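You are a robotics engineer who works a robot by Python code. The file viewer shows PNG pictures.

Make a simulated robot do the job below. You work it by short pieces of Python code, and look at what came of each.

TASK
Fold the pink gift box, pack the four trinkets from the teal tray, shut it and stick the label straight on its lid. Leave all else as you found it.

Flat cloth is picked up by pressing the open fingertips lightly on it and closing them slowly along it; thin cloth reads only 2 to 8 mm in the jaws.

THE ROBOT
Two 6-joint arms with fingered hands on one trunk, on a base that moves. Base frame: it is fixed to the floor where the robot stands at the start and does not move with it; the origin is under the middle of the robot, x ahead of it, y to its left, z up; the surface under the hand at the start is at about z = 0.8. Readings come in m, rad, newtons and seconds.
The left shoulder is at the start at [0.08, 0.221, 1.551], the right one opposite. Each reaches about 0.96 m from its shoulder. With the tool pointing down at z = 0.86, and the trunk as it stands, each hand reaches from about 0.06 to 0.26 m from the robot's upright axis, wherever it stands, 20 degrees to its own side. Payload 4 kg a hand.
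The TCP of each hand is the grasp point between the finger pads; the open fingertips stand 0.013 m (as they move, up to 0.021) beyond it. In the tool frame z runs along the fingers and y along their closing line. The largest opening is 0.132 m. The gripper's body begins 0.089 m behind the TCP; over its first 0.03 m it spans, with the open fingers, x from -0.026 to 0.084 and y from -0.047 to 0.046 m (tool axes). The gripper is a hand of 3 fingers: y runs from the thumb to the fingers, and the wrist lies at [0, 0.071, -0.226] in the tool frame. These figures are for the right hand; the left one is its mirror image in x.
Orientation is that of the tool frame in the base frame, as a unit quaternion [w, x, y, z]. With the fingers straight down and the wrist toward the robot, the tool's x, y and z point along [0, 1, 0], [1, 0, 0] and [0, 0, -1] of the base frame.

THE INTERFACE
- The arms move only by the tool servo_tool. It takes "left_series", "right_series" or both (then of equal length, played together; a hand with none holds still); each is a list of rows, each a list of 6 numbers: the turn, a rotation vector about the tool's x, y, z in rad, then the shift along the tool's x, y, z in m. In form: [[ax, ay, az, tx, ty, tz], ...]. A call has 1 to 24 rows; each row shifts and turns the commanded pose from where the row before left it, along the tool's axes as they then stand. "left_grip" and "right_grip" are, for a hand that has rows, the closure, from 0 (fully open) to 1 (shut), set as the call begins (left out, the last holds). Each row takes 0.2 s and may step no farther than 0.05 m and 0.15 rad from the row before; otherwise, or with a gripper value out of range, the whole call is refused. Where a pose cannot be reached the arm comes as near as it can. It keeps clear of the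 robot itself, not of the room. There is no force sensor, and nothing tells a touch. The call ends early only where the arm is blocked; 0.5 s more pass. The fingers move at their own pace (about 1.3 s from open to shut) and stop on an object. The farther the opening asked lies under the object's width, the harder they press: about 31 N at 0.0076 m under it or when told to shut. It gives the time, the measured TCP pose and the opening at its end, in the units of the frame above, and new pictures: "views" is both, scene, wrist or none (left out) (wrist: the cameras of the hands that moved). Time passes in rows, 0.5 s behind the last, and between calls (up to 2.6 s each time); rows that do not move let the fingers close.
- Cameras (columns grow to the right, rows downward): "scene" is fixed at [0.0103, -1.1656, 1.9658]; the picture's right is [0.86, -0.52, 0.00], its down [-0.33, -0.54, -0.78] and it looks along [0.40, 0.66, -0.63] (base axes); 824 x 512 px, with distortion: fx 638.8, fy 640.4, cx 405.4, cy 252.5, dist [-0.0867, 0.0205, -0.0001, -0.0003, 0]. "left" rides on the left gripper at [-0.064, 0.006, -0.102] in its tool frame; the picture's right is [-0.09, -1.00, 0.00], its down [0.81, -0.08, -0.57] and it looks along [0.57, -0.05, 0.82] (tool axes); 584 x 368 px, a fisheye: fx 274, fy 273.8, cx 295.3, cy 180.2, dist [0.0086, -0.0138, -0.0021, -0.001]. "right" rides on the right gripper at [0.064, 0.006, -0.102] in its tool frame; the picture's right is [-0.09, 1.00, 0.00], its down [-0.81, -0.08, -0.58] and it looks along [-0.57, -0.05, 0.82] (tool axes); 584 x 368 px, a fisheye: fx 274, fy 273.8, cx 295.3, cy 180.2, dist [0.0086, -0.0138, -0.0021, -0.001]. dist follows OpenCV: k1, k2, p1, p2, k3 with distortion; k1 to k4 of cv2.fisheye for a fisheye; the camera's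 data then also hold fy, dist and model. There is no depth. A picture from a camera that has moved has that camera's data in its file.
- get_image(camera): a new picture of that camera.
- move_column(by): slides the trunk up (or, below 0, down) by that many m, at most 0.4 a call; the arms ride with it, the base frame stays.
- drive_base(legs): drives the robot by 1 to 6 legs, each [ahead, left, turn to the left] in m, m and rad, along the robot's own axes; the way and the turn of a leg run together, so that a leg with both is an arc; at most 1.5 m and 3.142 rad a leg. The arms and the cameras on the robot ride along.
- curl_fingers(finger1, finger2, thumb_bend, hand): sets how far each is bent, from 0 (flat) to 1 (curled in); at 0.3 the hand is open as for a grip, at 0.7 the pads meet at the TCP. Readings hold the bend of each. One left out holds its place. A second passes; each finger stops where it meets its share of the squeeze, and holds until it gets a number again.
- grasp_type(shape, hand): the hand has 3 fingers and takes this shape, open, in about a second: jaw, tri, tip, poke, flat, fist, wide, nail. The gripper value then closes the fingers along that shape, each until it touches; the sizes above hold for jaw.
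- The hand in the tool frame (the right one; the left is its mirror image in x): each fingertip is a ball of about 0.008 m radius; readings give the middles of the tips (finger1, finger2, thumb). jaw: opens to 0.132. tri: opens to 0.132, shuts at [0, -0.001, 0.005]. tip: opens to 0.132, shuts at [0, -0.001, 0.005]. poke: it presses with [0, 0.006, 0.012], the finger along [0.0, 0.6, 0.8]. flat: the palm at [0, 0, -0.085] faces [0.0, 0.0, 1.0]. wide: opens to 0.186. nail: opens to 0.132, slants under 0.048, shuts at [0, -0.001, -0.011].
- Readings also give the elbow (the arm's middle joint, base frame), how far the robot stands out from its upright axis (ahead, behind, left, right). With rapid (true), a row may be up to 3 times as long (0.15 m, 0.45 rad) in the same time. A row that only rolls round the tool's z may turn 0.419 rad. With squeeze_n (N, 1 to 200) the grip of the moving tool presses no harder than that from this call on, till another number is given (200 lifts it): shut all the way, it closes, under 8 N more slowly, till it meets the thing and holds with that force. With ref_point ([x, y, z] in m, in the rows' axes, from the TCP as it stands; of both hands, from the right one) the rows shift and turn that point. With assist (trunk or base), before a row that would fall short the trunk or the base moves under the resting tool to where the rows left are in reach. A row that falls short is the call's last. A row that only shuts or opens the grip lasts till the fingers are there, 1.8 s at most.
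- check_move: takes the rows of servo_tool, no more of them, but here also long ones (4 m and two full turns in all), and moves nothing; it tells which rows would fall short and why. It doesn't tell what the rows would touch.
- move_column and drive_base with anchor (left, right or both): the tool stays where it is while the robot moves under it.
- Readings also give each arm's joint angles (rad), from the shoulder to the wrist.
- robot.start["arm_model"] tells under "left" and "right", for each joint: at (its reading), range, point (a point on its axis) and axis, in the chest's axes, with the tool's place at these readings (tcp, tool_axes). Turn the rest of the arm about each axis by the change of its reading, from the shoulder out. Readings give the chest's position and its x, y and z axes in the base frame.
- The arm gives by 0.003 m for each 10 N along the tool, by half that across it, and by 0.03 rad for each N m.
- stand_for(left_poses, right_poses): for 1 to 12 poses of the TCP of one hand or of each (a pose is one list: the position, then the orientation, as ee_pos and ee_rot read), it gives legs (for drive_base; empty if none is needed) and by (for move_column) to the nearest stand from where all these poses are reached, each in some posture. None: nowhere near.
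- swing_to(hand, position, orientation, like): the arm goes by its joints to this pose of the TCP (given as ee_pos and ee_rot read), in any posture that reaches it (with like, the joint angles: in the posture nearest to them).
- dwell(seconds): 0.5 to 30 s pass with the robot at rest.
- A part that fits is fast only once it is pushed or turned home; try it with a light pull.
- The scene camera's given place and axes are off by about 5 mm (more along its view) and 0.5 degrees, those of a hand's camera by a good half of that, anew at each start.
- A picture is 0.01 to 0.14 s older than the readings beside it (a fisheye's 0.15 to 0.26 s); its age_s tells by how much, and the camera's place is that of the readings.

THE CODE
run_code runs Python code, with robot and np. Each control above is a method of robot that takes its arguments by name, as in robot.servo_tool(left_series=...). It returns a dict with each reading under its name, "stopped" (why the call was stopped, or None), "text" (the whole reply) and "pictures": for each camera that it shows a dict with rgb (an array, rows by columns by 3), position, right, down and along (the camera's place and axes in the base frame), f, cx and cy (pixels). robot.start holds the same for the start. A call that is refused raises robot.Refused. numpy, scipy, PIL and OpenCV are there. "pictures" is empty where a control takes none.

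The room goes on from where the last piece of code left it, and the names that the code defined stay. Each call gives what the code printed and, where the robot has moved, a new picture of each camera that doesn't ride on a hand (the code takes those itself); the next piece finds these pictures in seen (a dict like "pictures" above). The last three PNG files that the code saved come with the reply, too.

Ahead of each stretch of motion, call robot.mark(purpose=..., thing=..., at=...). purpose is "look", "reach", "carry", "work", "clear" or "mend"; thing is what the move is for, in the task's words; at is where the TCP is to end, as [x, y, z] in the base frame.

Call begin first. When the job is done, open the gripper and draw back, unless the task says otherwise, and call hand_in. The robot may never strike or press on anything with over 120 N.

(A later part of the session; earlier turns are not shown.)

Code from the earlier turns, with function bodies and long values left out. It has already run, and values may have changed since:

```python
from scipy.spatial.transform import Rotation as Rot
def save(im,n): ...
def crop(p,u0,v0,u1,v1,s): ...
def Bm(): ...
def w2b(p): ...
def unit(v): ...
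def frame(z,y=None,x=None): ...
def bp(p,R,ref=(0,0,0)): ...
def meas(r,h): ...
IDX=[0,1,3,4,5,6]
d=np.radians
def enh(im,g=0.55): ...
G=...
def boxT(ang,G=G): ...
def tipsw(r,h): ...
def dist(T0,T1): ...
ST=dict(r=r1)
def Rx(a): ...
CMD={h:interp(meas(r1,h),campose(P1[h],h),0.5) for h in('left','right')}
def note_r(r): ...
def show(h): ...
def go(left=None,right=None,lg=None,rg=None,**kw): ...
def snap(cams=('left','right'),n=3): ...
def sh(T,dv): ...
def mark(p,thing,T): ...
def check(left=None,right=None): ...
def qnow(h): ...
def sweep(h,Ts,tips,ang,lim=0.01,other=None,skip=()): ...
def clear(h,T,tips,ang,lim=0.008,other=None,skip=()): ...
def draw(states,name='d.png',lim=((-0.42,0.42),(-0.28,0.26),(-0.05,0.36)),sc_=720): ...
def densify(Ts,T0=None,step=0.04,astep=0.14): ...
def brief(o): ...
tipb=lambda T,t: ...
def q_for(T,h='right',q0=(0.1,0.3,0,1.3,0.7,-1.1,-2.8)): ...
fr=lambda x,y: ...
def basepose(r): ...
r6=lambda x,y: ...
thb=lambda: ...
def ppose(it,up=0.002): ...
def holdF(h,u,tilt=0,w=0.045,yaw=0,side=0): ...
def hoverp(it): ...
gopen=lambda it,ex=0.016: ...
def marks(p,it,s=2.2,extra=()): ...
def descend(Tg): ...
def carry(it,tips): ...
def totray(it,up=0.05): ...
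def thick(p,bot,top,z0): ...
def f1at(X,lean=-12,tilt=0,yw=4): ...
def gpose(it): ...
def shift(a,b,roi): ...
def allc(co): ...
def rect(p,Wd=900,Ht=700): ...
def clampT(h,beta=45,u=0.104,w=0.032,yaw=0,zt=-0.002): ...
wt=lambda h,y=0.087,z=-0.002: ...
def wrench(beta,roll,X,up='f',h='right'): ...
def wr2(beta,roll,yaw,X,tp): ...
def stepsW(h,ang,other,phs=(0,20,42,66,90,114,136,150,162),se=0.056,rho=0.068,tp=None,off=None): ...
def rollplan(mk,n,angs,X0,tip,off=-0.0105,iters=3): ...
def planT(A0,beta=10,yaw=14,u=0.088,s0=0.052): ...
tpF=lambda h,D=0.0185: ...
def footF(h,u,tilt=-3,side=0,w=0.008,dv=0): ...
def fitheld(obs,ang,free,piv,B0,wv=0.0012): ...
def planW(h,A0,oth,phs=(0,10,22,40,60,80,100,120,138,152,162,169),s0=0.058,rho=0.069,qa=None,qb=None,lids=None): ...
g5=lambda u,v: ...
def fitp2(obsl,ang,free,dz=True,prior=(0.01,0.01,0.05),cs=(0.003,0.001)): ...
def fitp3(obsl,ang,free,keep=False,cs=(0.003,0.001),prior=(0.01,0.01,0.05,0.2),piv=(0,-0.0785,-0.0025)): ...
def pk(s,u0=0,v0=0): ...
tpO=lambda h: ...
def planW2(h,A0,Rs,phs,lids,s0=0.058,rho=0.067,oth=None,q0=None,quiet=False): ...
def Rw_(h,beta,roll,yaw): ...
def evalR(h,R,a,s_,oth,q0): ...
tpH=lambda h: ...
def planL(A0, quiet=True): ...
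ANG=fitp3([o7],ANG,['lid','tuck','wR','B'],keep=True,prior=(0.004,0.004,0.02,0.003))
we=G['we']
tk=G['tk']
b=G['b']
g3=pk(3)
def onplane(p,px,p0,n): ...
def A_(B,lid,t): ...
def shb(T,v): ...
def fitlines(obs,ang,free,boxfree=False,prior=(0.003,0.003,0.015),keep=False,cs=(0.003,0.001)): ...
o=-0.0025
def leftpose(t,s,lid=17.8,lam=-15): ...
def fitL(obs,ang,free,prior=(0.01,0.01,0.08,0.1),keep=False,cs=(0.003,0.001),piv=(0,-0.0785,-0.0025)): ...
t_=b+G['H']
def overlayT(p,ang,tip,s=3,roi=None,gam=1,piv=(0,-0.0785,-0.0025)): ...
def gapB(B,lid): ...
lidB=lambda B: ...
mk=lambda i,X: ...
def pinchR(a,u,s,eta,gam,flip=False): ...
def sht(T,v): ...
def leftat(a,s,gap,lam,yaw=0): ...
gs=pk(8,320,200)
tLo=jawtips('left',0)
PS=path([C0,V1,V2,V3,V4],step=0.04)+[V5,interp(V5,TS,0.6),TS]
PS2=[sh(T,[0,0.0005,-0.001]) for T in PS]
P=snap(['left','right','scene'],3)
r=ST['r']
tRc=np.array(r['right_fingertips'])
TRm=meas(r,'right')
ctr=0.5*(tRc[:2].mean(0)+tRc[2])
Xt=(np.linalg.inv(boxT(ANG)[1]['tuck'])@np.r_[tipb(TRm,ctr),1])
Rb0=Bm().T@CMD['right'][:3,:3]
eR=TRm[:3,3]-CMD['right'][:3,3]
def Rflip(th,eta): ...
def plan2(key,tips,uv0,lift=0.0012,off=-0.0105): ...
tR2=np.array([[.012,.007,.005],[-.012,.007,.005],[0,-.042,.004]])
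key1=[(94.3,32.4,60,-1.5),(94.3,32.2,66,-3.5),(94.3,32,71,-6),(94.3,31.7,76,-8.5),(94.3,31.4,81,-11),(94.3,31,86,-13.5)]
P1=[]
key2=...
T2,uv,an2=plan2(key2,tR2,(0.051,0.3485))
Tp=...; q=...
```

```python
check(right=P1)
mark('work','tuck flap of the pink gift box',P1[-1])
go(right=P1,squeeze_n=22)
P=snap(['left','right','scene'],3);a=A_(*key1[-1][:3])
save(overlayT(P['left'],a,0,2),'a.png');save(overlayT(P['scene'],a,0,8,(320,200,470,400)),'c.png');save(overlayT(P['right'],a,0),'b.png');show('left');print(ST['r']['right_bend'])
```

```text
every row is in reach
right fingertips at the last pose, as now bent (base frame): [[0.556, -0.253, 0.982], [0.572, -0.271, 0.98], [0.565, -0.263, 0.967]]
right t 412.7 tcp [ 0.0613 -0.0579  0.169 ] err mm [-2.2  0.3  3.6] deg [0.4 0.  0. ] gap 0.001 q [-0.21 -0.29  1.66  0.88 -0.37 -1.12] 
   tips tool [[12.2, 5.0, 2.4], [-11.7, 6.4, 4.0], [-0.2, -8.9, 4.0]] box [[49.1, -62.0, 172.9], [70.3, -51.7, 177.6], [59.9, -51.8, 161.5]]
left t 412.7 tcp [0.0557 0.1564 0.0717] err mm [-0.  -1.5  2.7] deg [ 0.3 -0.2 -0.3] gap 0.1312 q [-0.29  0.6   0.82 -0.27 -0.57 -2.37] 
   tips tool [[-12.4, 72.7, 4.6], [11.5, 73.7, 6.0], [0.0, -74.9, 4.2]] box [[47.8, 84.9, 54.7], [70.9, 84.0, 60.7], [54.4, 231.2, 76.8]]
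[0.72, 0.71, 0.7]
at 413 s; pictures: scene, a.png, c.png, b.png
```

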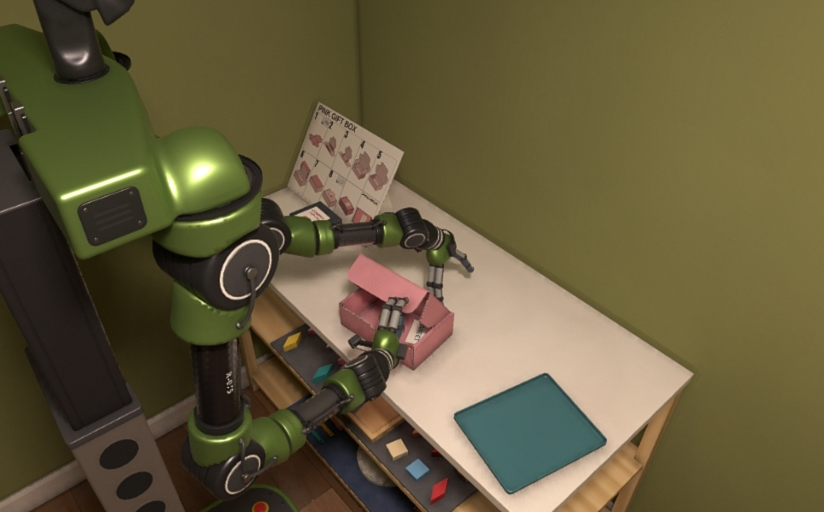

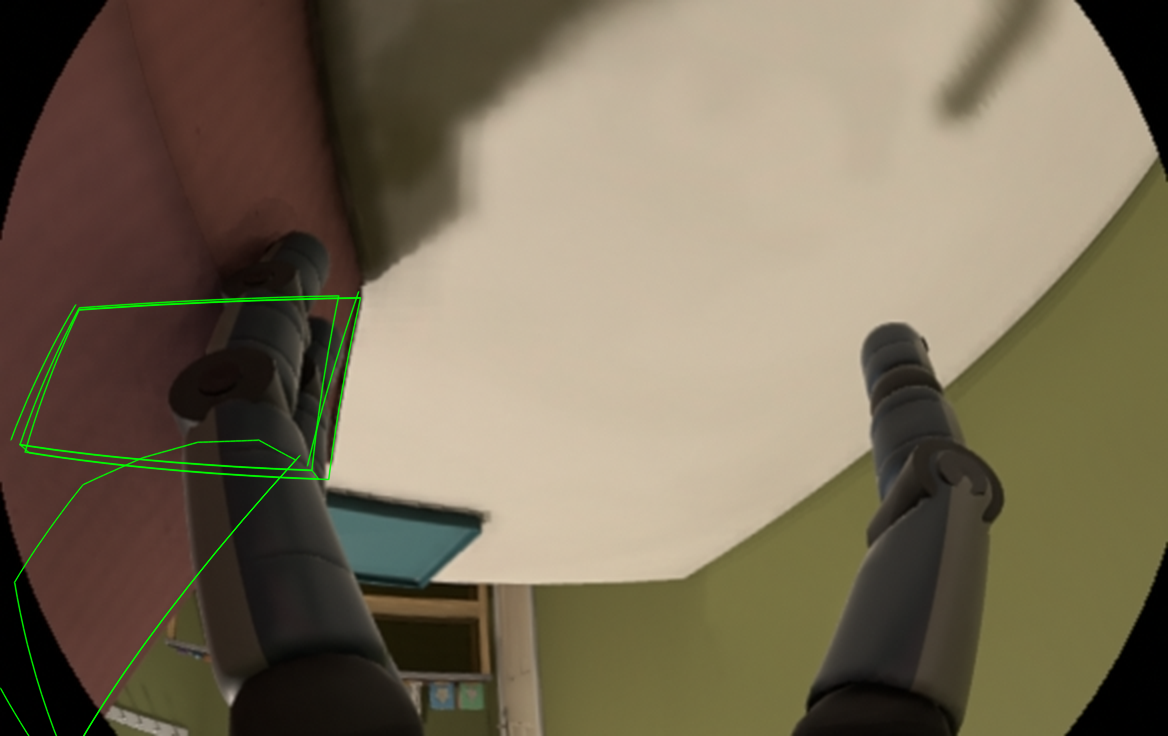

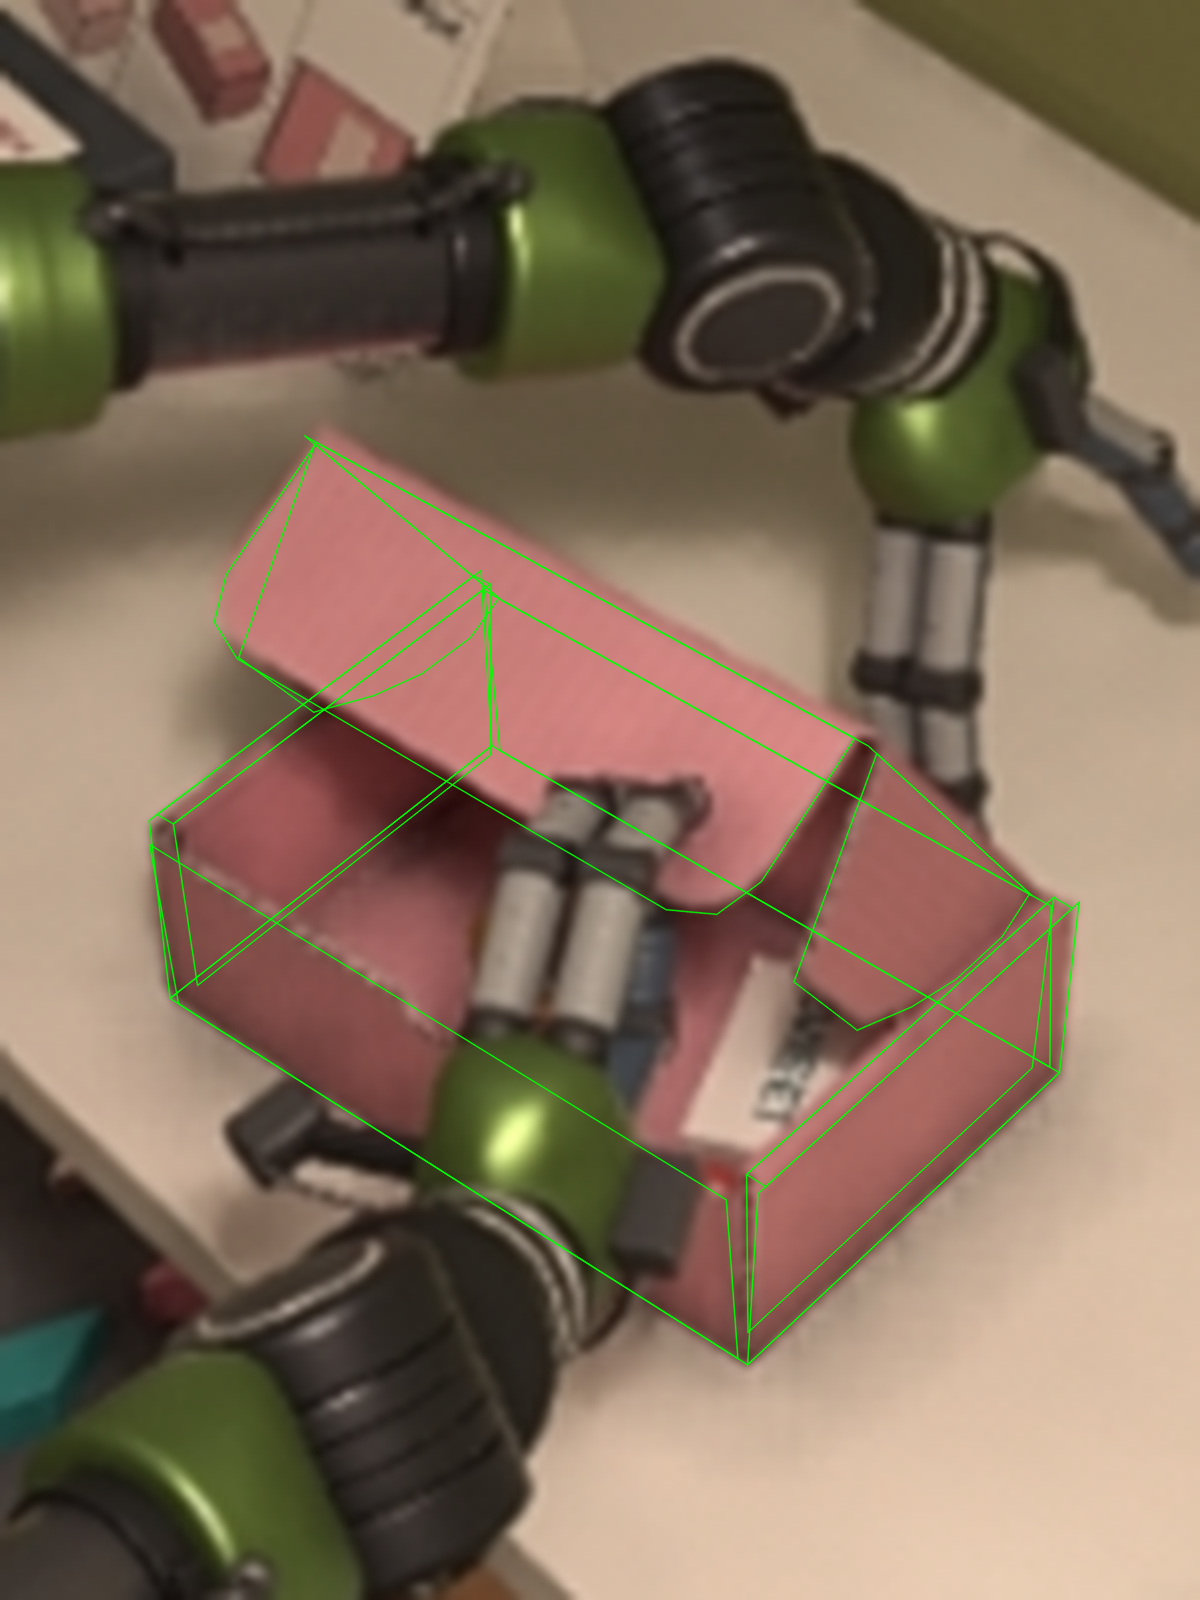

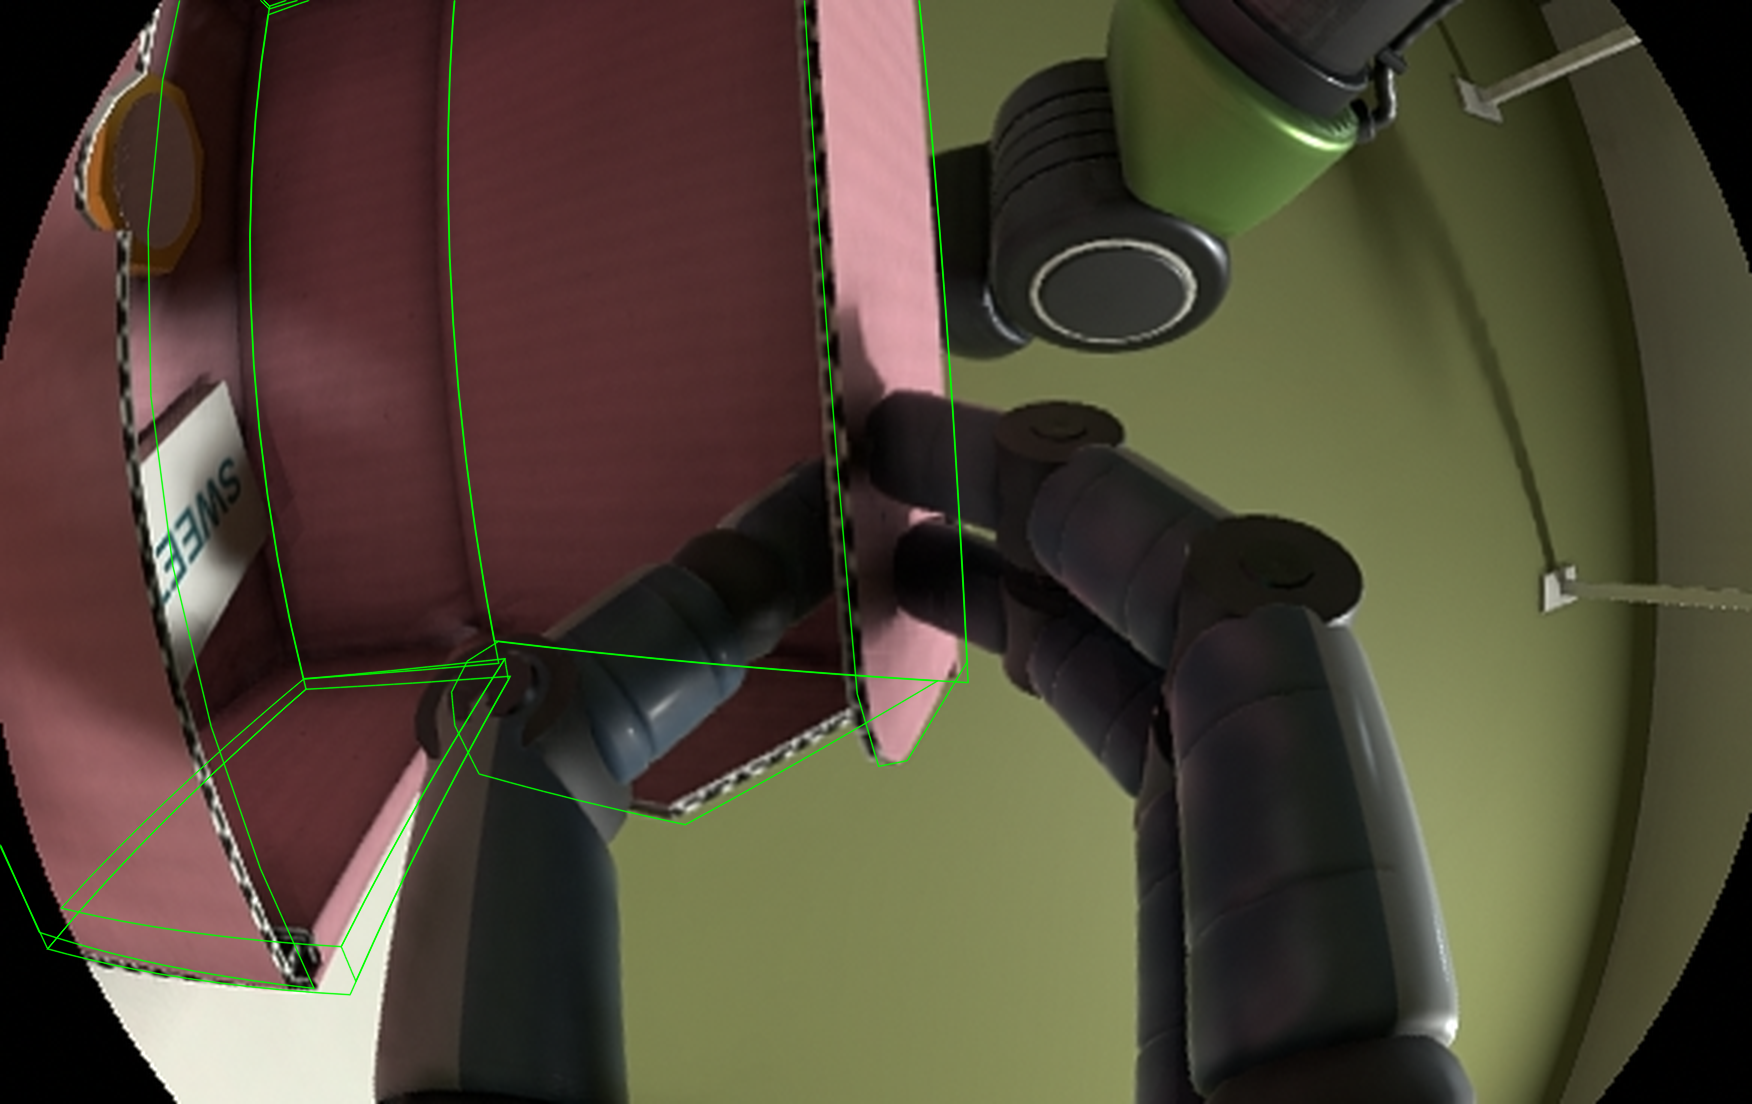

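```python
r=robot.curl_fingers(thumb_bend=0.5,hand='right');note_r(r);show('right');print(r['right_bend'],r['stopped'])
P=snap(['left','right','scene'],3);a=A_(*key1[-1][:3])
save(overlayT(P['scene'],a,0,8,(320,200,470,400)),'c.png');save(enh(crop(P['right'],0,0,584,368,3),0.8),'b.png')
```

```text
right t 413.9 tcp [ 0.0623 -0.0595  0.1669] err mm [-1.2 -1.3  1.5] deg [0.1 0.1 0.1] gap 0.0345 q [-0.21 -0.29  1.66  0.88 -0.38 -1.12] 
   tips tool [[12.2, 6.9, 4.2], [-11.9, 8.9, 5.3], [0.2, -41.3, 4.1]] box [[49.4, -62.5, 173.1], [70.9, -52.7, 178.2], [60.7, -44.5, 128.2]]
[0.71, 0.69, 0.5] None
at 414 s; pictures: scene, c.png, b.png
```

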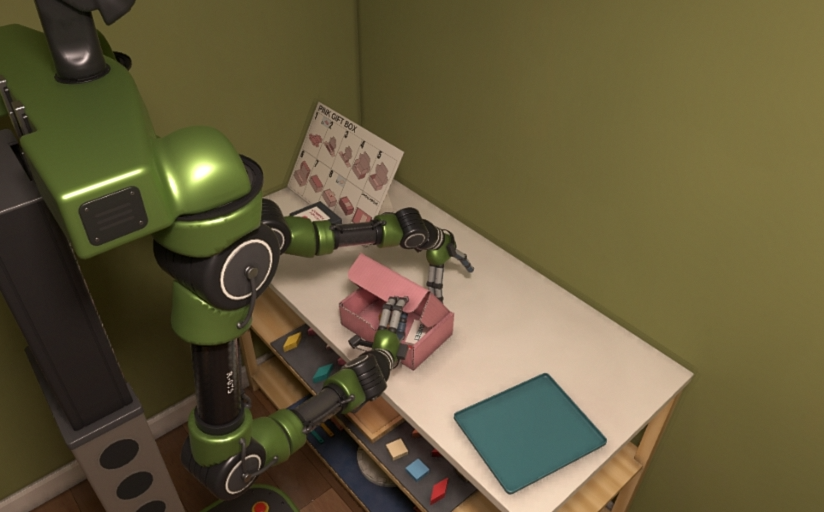

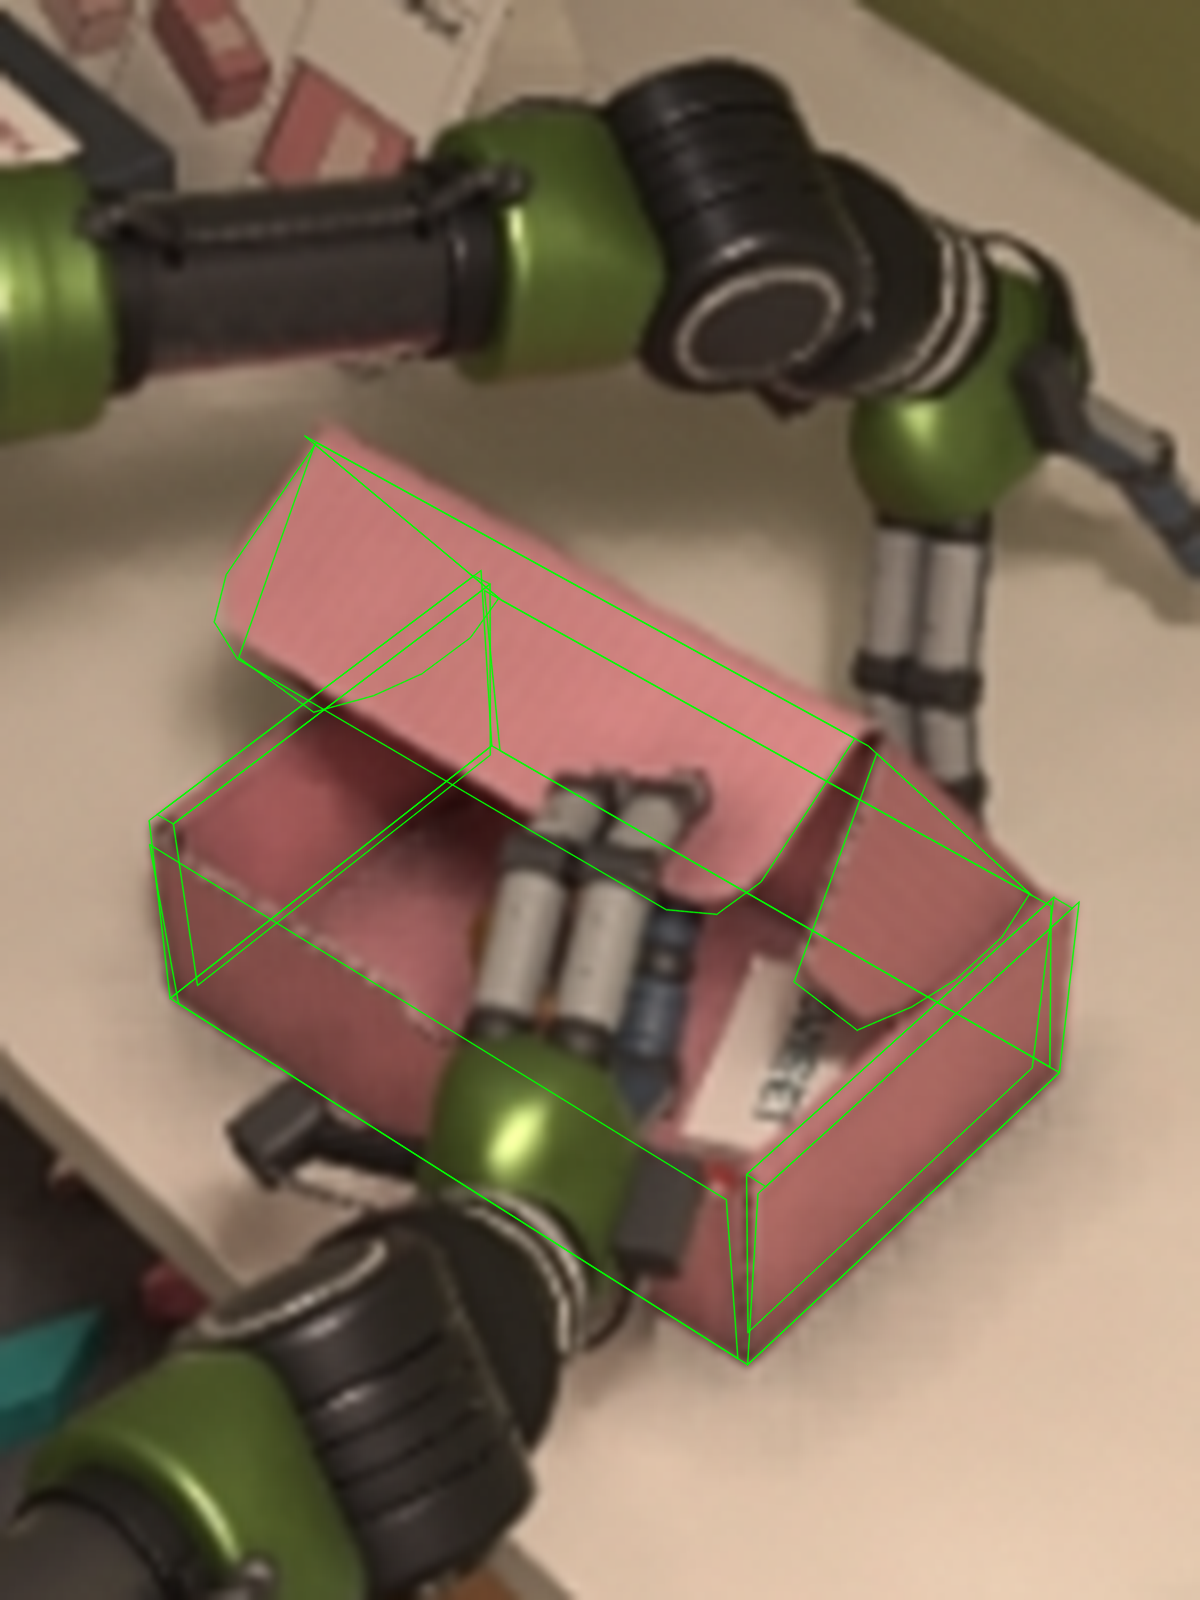

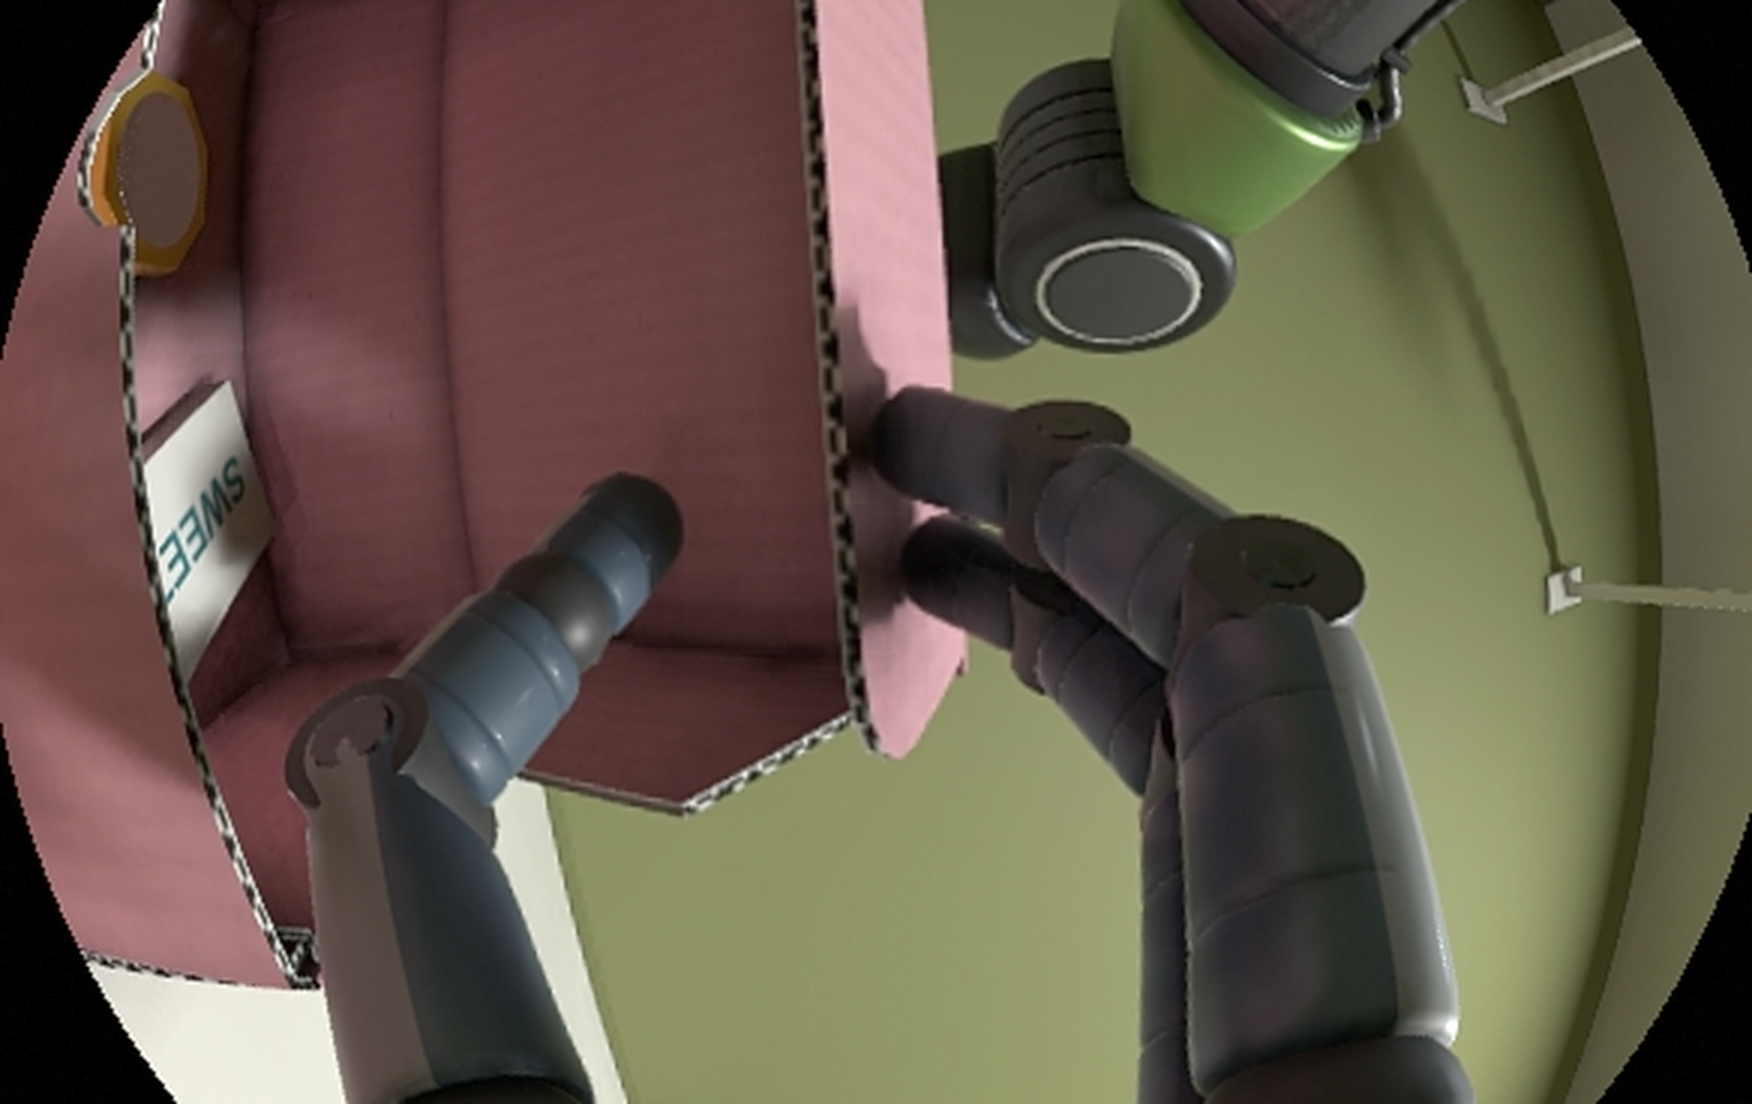

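```python
pl,pr,ps=P['left'],P['right'],P['scene']
obs=[(pr,'tuck',(-.1,tk,-.001),(.1,tk,-.001),g3(806,20)),(pr,'tuck',(-.1,tk,-.001),(.1,tk,-.001),g3(845,580)),(pr,'tuck',(-.1,.3,o),(.1,.3,o),g3(923,20)),(pr,'tuck',(-.1,.3,o),(.1,.3,o),g3(952,370)),(pr,'base',(.1125,b,0),None,g3(288,660)),(pr,'base',(-.1125,b,0),None,g3(254,3)),(pr,'lid',(-.1,.1515),(.1,.1515),g3(442,250)),(pr,'base',(-.1,b),(.1,b),g3(242,300)),(pr,'F',(G['ae'],-t_,-.001),None,g3(297,983)),(pr,'F',(-.1,-t_,-.001),(.1,-t_,-.001),g3(127,300)),(pr,'lid',(.107,.3,-.001),None,g3(964,672)),(pr,'wR',(we,.2695,-.001),None,g3(686,810)),
(ps,'base',(.1205,-b-.001,-.0025),None,gs(748,1372)),(ps,'base',(.1205,b+.001,-.0025),None,gs(1062,1080)),(ps,'base',(-.118,-b-.0025,-.0025),None,gs(170,998)),(ps,'lid',(.107,.30,o),None,gs(880,732)),(ps,'lid',(-.107,.30,o),None,gs(322,425)),(ps,'F',(-G['ae'],-t_,-.001),None,gs(158,838)),(ps,'tuck',(-.1,tk,-.001),(.1,tk,-.001),gs(400,733))]
a=fitL(obs,A_(94.3,31,86),['B','lid','tuck','F'],keep=False,prior=(0.002,0.002,0.01,0.003),piv=(0,0.0795,-0.0025))
r=ST['r'];Xf=(np.c_[w2b(tipsw(r,'right')),np.ones(3)]@np.linalg.inv(boxT(a)[1]['tuck']).T)[:,:3];print(Xf.round(4))
save(overlayT(pr,a,0),'b.png')
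```

```text
O [ 0.5956 -0.1855  0.8059] moved [-2.2 -0.8  0. ] th 18.60 tip -0.0 {'B': 92.4, 'lid': 32.1, 'tuck': 87.1, 'F': 85.7} res [-0.1  0.1  1.4  1.   2.   2.3  0.1 -0.6  0.4  0.4  2.4  0.9  0.8  0.8  1.3  1.1  1.   1.2 -0.2]
left tuck [[0.0503, -0.0069, 0.1708], [0.0735, -0.0106, 0.1644], [0.0579, -0.1431, 0.2285]]
left lid [[0.0503, -0.1709, 0.0016], [0.0735, -0.1647, -0.0024], [0.0579, -0.2354, -0.1315]]
right wR [[-0.0122, 0.3102, 0.0587], [-0.0219, 0.3089, 0.0366], [-0.0009, 0.2631, 0.0478]]
[[ 0.0494  0.3569 -0.0077]
 [ 0.0709  0.3459 -0.0069]
 [ 0.0607  0.3652  0.04  ]]
at 414 s; pictures: b.png
```

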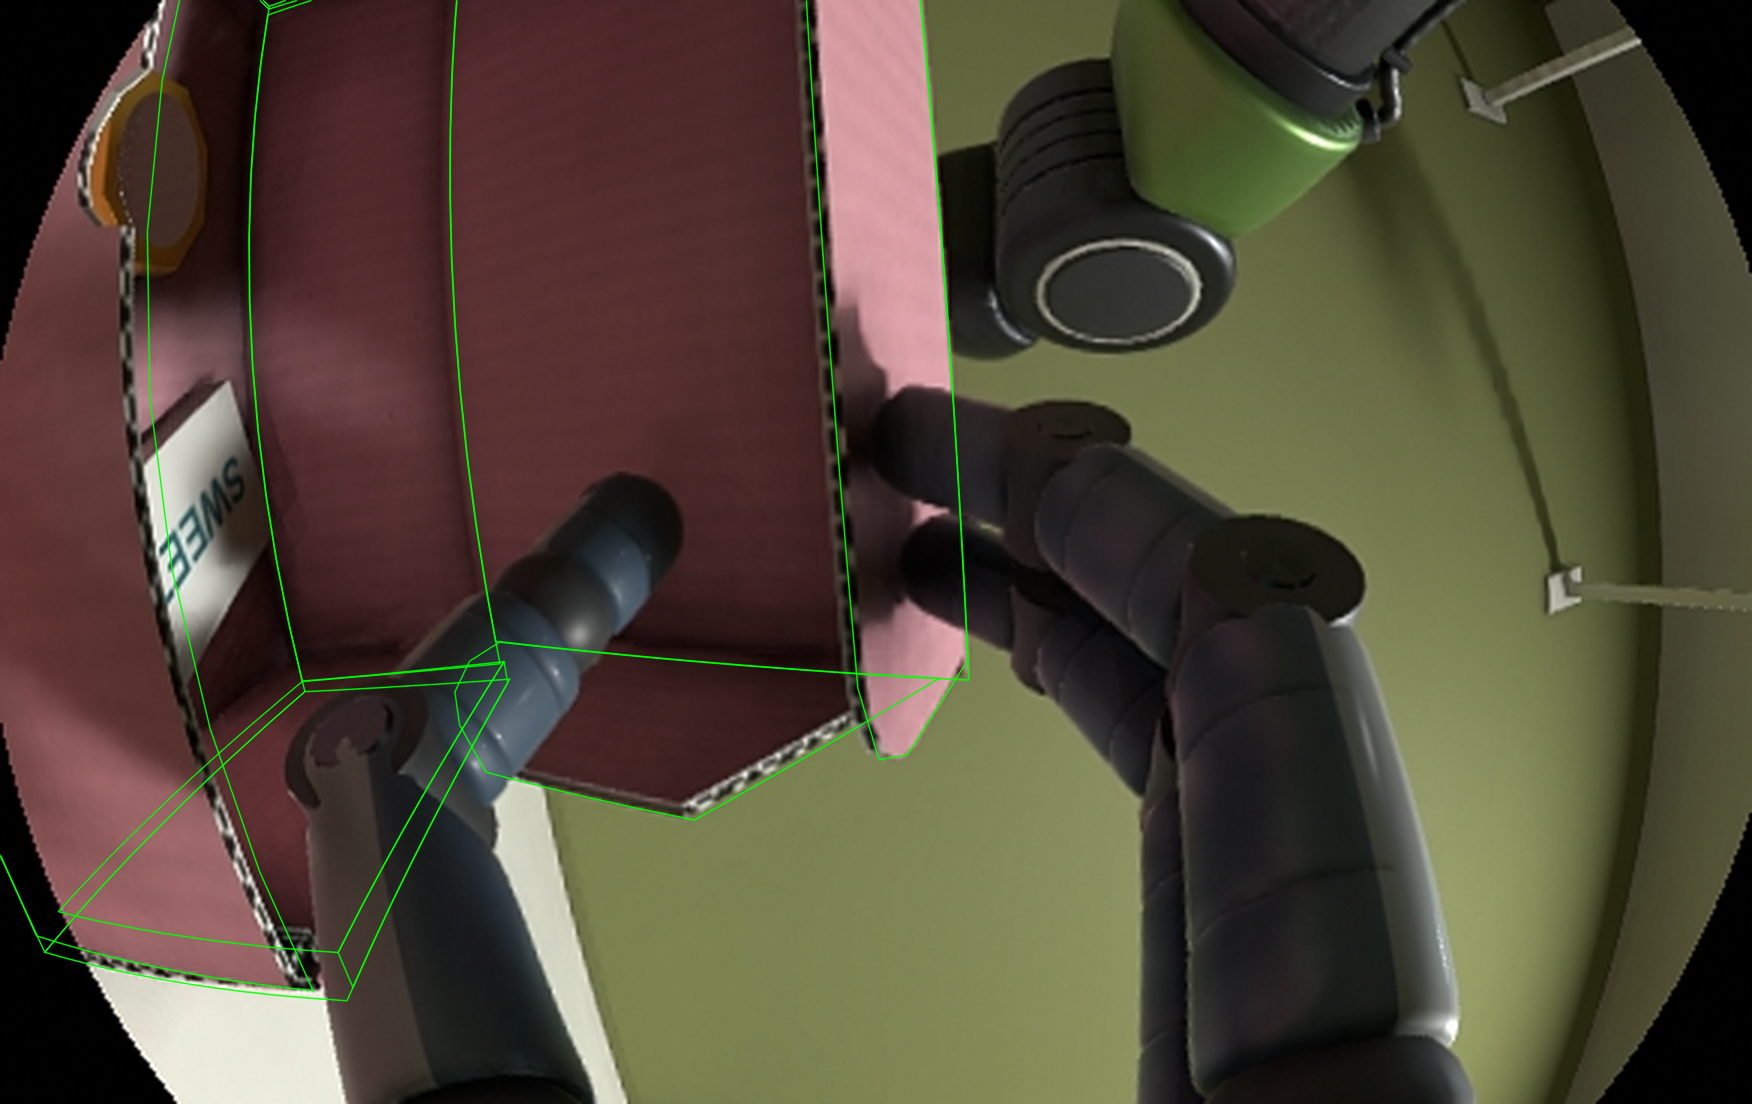

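```python
ANG.update(B=93,lid=31.6,tuck=86.3,F=85.5)
r=ST['r'];tR2=np.array(r['right_fingertips']);TRm=meas(r,'right');eR=TRm[:3,3]-CMD['right'][:3,3]
Xf=(np.c_[w2b(tipsw(r,'right')),np.ones(3)]@np.linalg.inv(boxT(ANG)[1]['tuck']).T)[:,:3];print(Xf.round(4))
Rb=Bm().T@CMD['right'][:3,:3];print(np.degrees(Rot.from_matrix(Rflip(102.5,26).T@Rb).as_rotvec()).round(1))
Bv=93
key2=[(Bv,31.6,86.3,102.5,26),(Bv,32,89.5,98.5,26),(Bv,32.6,93,94,24.5),(Bv,33.5,97,89,21.5),(Bv,34.6,100,84,17.5),(Bv,36.2,103,79,13),(Bv,37.8,106,74,8.5),(Bv,39.8,108,69,4),(Bv,42.3,108.5,64,0),(Bv,45.3,108.5,59.5,0),(Bv,49.3,108.5,56,0),(Bv,53.8,108.5,54,0),(Bv,58.3,108.5,54,0),(Bv,62.8,108.5,54,0),(Bv,66,108.5,54,0),(Bv,68,108.5,54,0)]
T2,uv,an2=plan2(key2,tR2,Xf[0,:2],lift=0.0008,off=Xf[0,2]);Tp=CMD['right'];q=np.array(qnow('right'))[IDX]
for T in T2: T[:3,3]-=eR
for k,T,a,u_ in zip(key2,T2,an2,uv):
    q,e=q_for(T,'right',q);tip=(boxT(a)[1]['tuck']@np.r_[0,tk,-.0025,1])[:3]
    m=clear('right',T,tR2,a,0.015,other=('left',meas(r,'left'),tLo));m={kk:v for kk,v in m.items() if kk not in('tuck:f1_tip','tuck:f2_tip','tuck:f1_2','tuck:f2_2')}
    print(k[1:],'s %.3f u %.3f'%(u_[1]-.3,u_[0]),'f1',tipb(T,tR2[0]).round(3),'tip',tip[1:].round(3),q.round(2),np.round(dist(Tp,T),3),brief(m));Tp=T
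P2=densify(T2[1:12],CMD['right'],0.04,0.145);print(len(P2));check(right=P2)
```

```text
[[ 0.0494  0.3562 -0.0066]
 [ 0.0709  0.3452 -0.0059]
 [ 0.0607  0.3638  0.0412]]
[-2.9 -2.1 -2. ]
(31.6, 86.3, 102.5, 26) s 0.056 u 0.049 f1 [ 0.051 -0.061  0.172] tip [-0.071  0.164] [-0.18 -0.29  1.69  0.8  -0.5  -1.04] [0.    0.072] clear
(32, 89.5, 98.5, 26) s 0.056 u 0.048 f1 [ 0.049 -0.06   0.168] tip [-0.069  0.159] [-0.26 -0.31  1.73  0.38 -0.41 -0.67] [0.002 0.139] clear
(32.6, 93, 94, 24.5) s 0.055 u 0.048 f1 [ 0.049 -0.059  0.164] tip [-0.068  0.154] [-0.34 -0.32  1.77 -0.01 -0.46 -0.24] [0.003 0.102] clear
(33.5, 97, 89, 21.5) s 0.053 u 0.047 f1 [ 0.048 -0.057  0.16 ] tip [-0.066  0.148] [-0.44 -0.32  1.8  -0.28 -0.6   0.12] [0.004 0.132] clear
(34.6, 100, 84, 17.5) s 0.052 u 0.047 f1 [ 0.048 -0.056  0.156] tip [-0.065  0.143] [-0.52 -0.3   1.84 -0.37 -0.78  0.31] [0.004 0.14 ] clear
(36.2, 103, 79, 13) s 0.051 u 0.046 f1 [ 0.048 -0.055  0.152] tip [-0.064  0.137] [-0.56 -0.27  1.86 -0.37 -0.95  0.42] [0.005 0.137] clear
(37.8, 106, 74, 8.5) s 0.049 u 0.046 f1 [ 0.047 -0.055  0.147] tip [-0.063  0.131] [-0.58 -0.24  1.88 -0.32 -1.1   0.46] [0.004 0.123] clear
(39.8, 108, 69, 4) s 0.048 u 0.046 f1 [ 0.047 -0.055  0.143] tip [-0.063  0.125] [-0.58 -0.2   1.89 -0.27 -1.23  0.46] [0.004 0.107] clear
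(42.3, 108.5, 64, 0) s 0.047 u 0.046 f1 [ 0.047 -0.057  0.138] tip [-0.064  0.119] [-0.57 -0.17  1.9  -0.22 -1.35  0.45] [0.005 0.096] F:th_2=13@None
(45.3, 108.5, 59.5, 0) s 0.046 u 0.046 f1 [ 0.047 -0.06   0.132] tip [-0.067  0.111] [-0.56 -0.14  1.9  -0.18 -1.45  0.45] [0.006 0.079] F:th_tip=9@None
(49.3, 108.5, 56, 0) s 0.045 u 0.046 f1 [ 0.047 -0.064  0.123] tip [-0.069  0.102] [-0.56 -0.13  1.88 -0.16 -1.51  0.45] [0.009 0.063] F:th_tip=5@None
(53.8, 108.5, 54, 0) s 0.044 u 0.046 f1 [ 0.047 -0.067  0.113] tip [-0.071  0.09 ] [-0.55 -0.12  1.86 -0.14 -1.52  0.46] [0.011 0.037] F:th_tip=5@None tuck:f1_1=14@None
(58.3, 108.5, 54, 0) s 0.043 u 0.046 f1 [ 0.047 -0.07   0.103] tip [-0.071  0.079] [-0.56 -0.13  1.84 -0.13 -1.49  0.47] [0.011 0.01 ] F:th_tip=9@None tuck:f1_1=12@None
(62.8, 108.5, 54, 0) s 0.043 u 0.046 f1 [ 0.047 -0.072  0.092] tip [-0.071  0.068] [-0.56 -0.13  1.81 -0.13 -1.46  0.48] [0.011 0.01 ] F:th_tip=11@None lid:f1_1=14@None tuck:f1_1=10@None
(66, 108.5, 54, 0) s 0.042 u 0.046 f1 [ 0.047 -0.072  0.084] tip [-0.071  0.059] [-0.56 -0.13  1.79 -0.12 -1.43  0.49] [0.008 0.007] F:f1_tip=7@None lid:f1_1=12@None tuck:f1_1=8@None
(68, 108.5, 54, 0) s 0.042 u 0.045 f1 [ 0.047 -0.073  0.079] tip [-0.07   0.054] [-0.55 -0.13  1.78 -0.12 -1.42  0.49] [0.005 0.004] F:f2_tip=3@None lid:f1_1=10@None tuck:f1_1=7@None
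11
every row is in reach
right fingertips at the last pose, as now bent (base frame): [[0.548, -0.252, 0.92], [0.556, -0.275, 0.921], [0.524, -0.271, 0.881]]
at 414 s; pictures: scene
```

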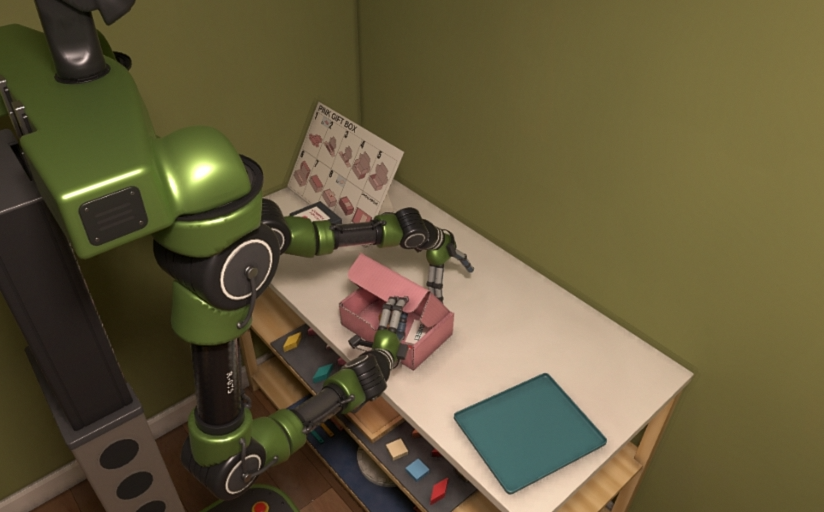

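```python
ths=[102.5,98.5,94,89,84,78.5,73,67,61,55.5,52,51,51,51,51,51]
key2=[(k[0],k[1],k[2],t,k[4]) for k,t in zip(key2,ths)]
T2,uv,an2=plan2(key2,tR2,Xf[0,:2],lift=0.0008,off=Xf[0,2])
for i,(T,a) in enumerate(zip(T2,an2)):
    T[:3,3]+=-eR+Bm()@(-boxT(a)[1]['tuck'][:3,2])*0.002*min(1,i/10)
print(brief(sweep('right',T2[:12],tR2,an2[:12],0.012,skip=('tuck',))))
P2=densify(T2[1:10],CMD['right'],0.04,0.148);print(len(P2));check(right=P2)
mark('work','lid of the pink gift box',P2[-1])
go(right=P2,squeeze_n=31)
P=snap(['left','right','scene'],3);a=an2[9]
save(overlayT(P['scene'],a,0,8,(320,200,470,400)),'c.png');save(overlayT(P['right'],a,0,gam=0.8),'b.png');show('left');print(ST['r']['right_bend'])
```

```text
F:th_tip=9@11
9
every row is in reach
right fingertips at the last pose, as now bent (base frame): [[0.553, -0.251, 0.94], [0.562, -0.273, 0.941], [0.53, -0.27, 0.901]]
right t 416.4 tcp [ 0.0579 -0.0685  0.1315] err mm [-0.6  1.6  1.3] deg [-0.2  0.1  0.3] gap 0.0325 q [-0.55 -0.11  1.9  -0.15 -1.55  0.43] 
   tips tool [[11.5, 3.9, 3.1], [-11.6, 11.4, 6.7], [0.3, -41.2, 3.7]] box [[46.8, -62.8, 132.6], [70.2, -57.5, 137.5], [57.3, -88.7, 95.4]]
left t 416.4 tcp [0.0551 0.1568 0.0704] err mm [-0.6 -1.1  1.4] deg [ 0.1 -0.1 -0.2] gap 0.1316 q [-0.29  0.59  0.83 -0.27 -0.57 -2.37] 
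   tips tool [[-11.8, 75.8, 4.4], [12.0, 76.2, 4.1], [0.0, -74.9, 4.2]] box [[47.8, 82.2, 53.7], [70.4, 81.7, 61.3], [53.8, 231.7, 75.2]]
[0.72, 0.68, 0.5]
at 416 s; pictures: scene, c.png, b.png
```

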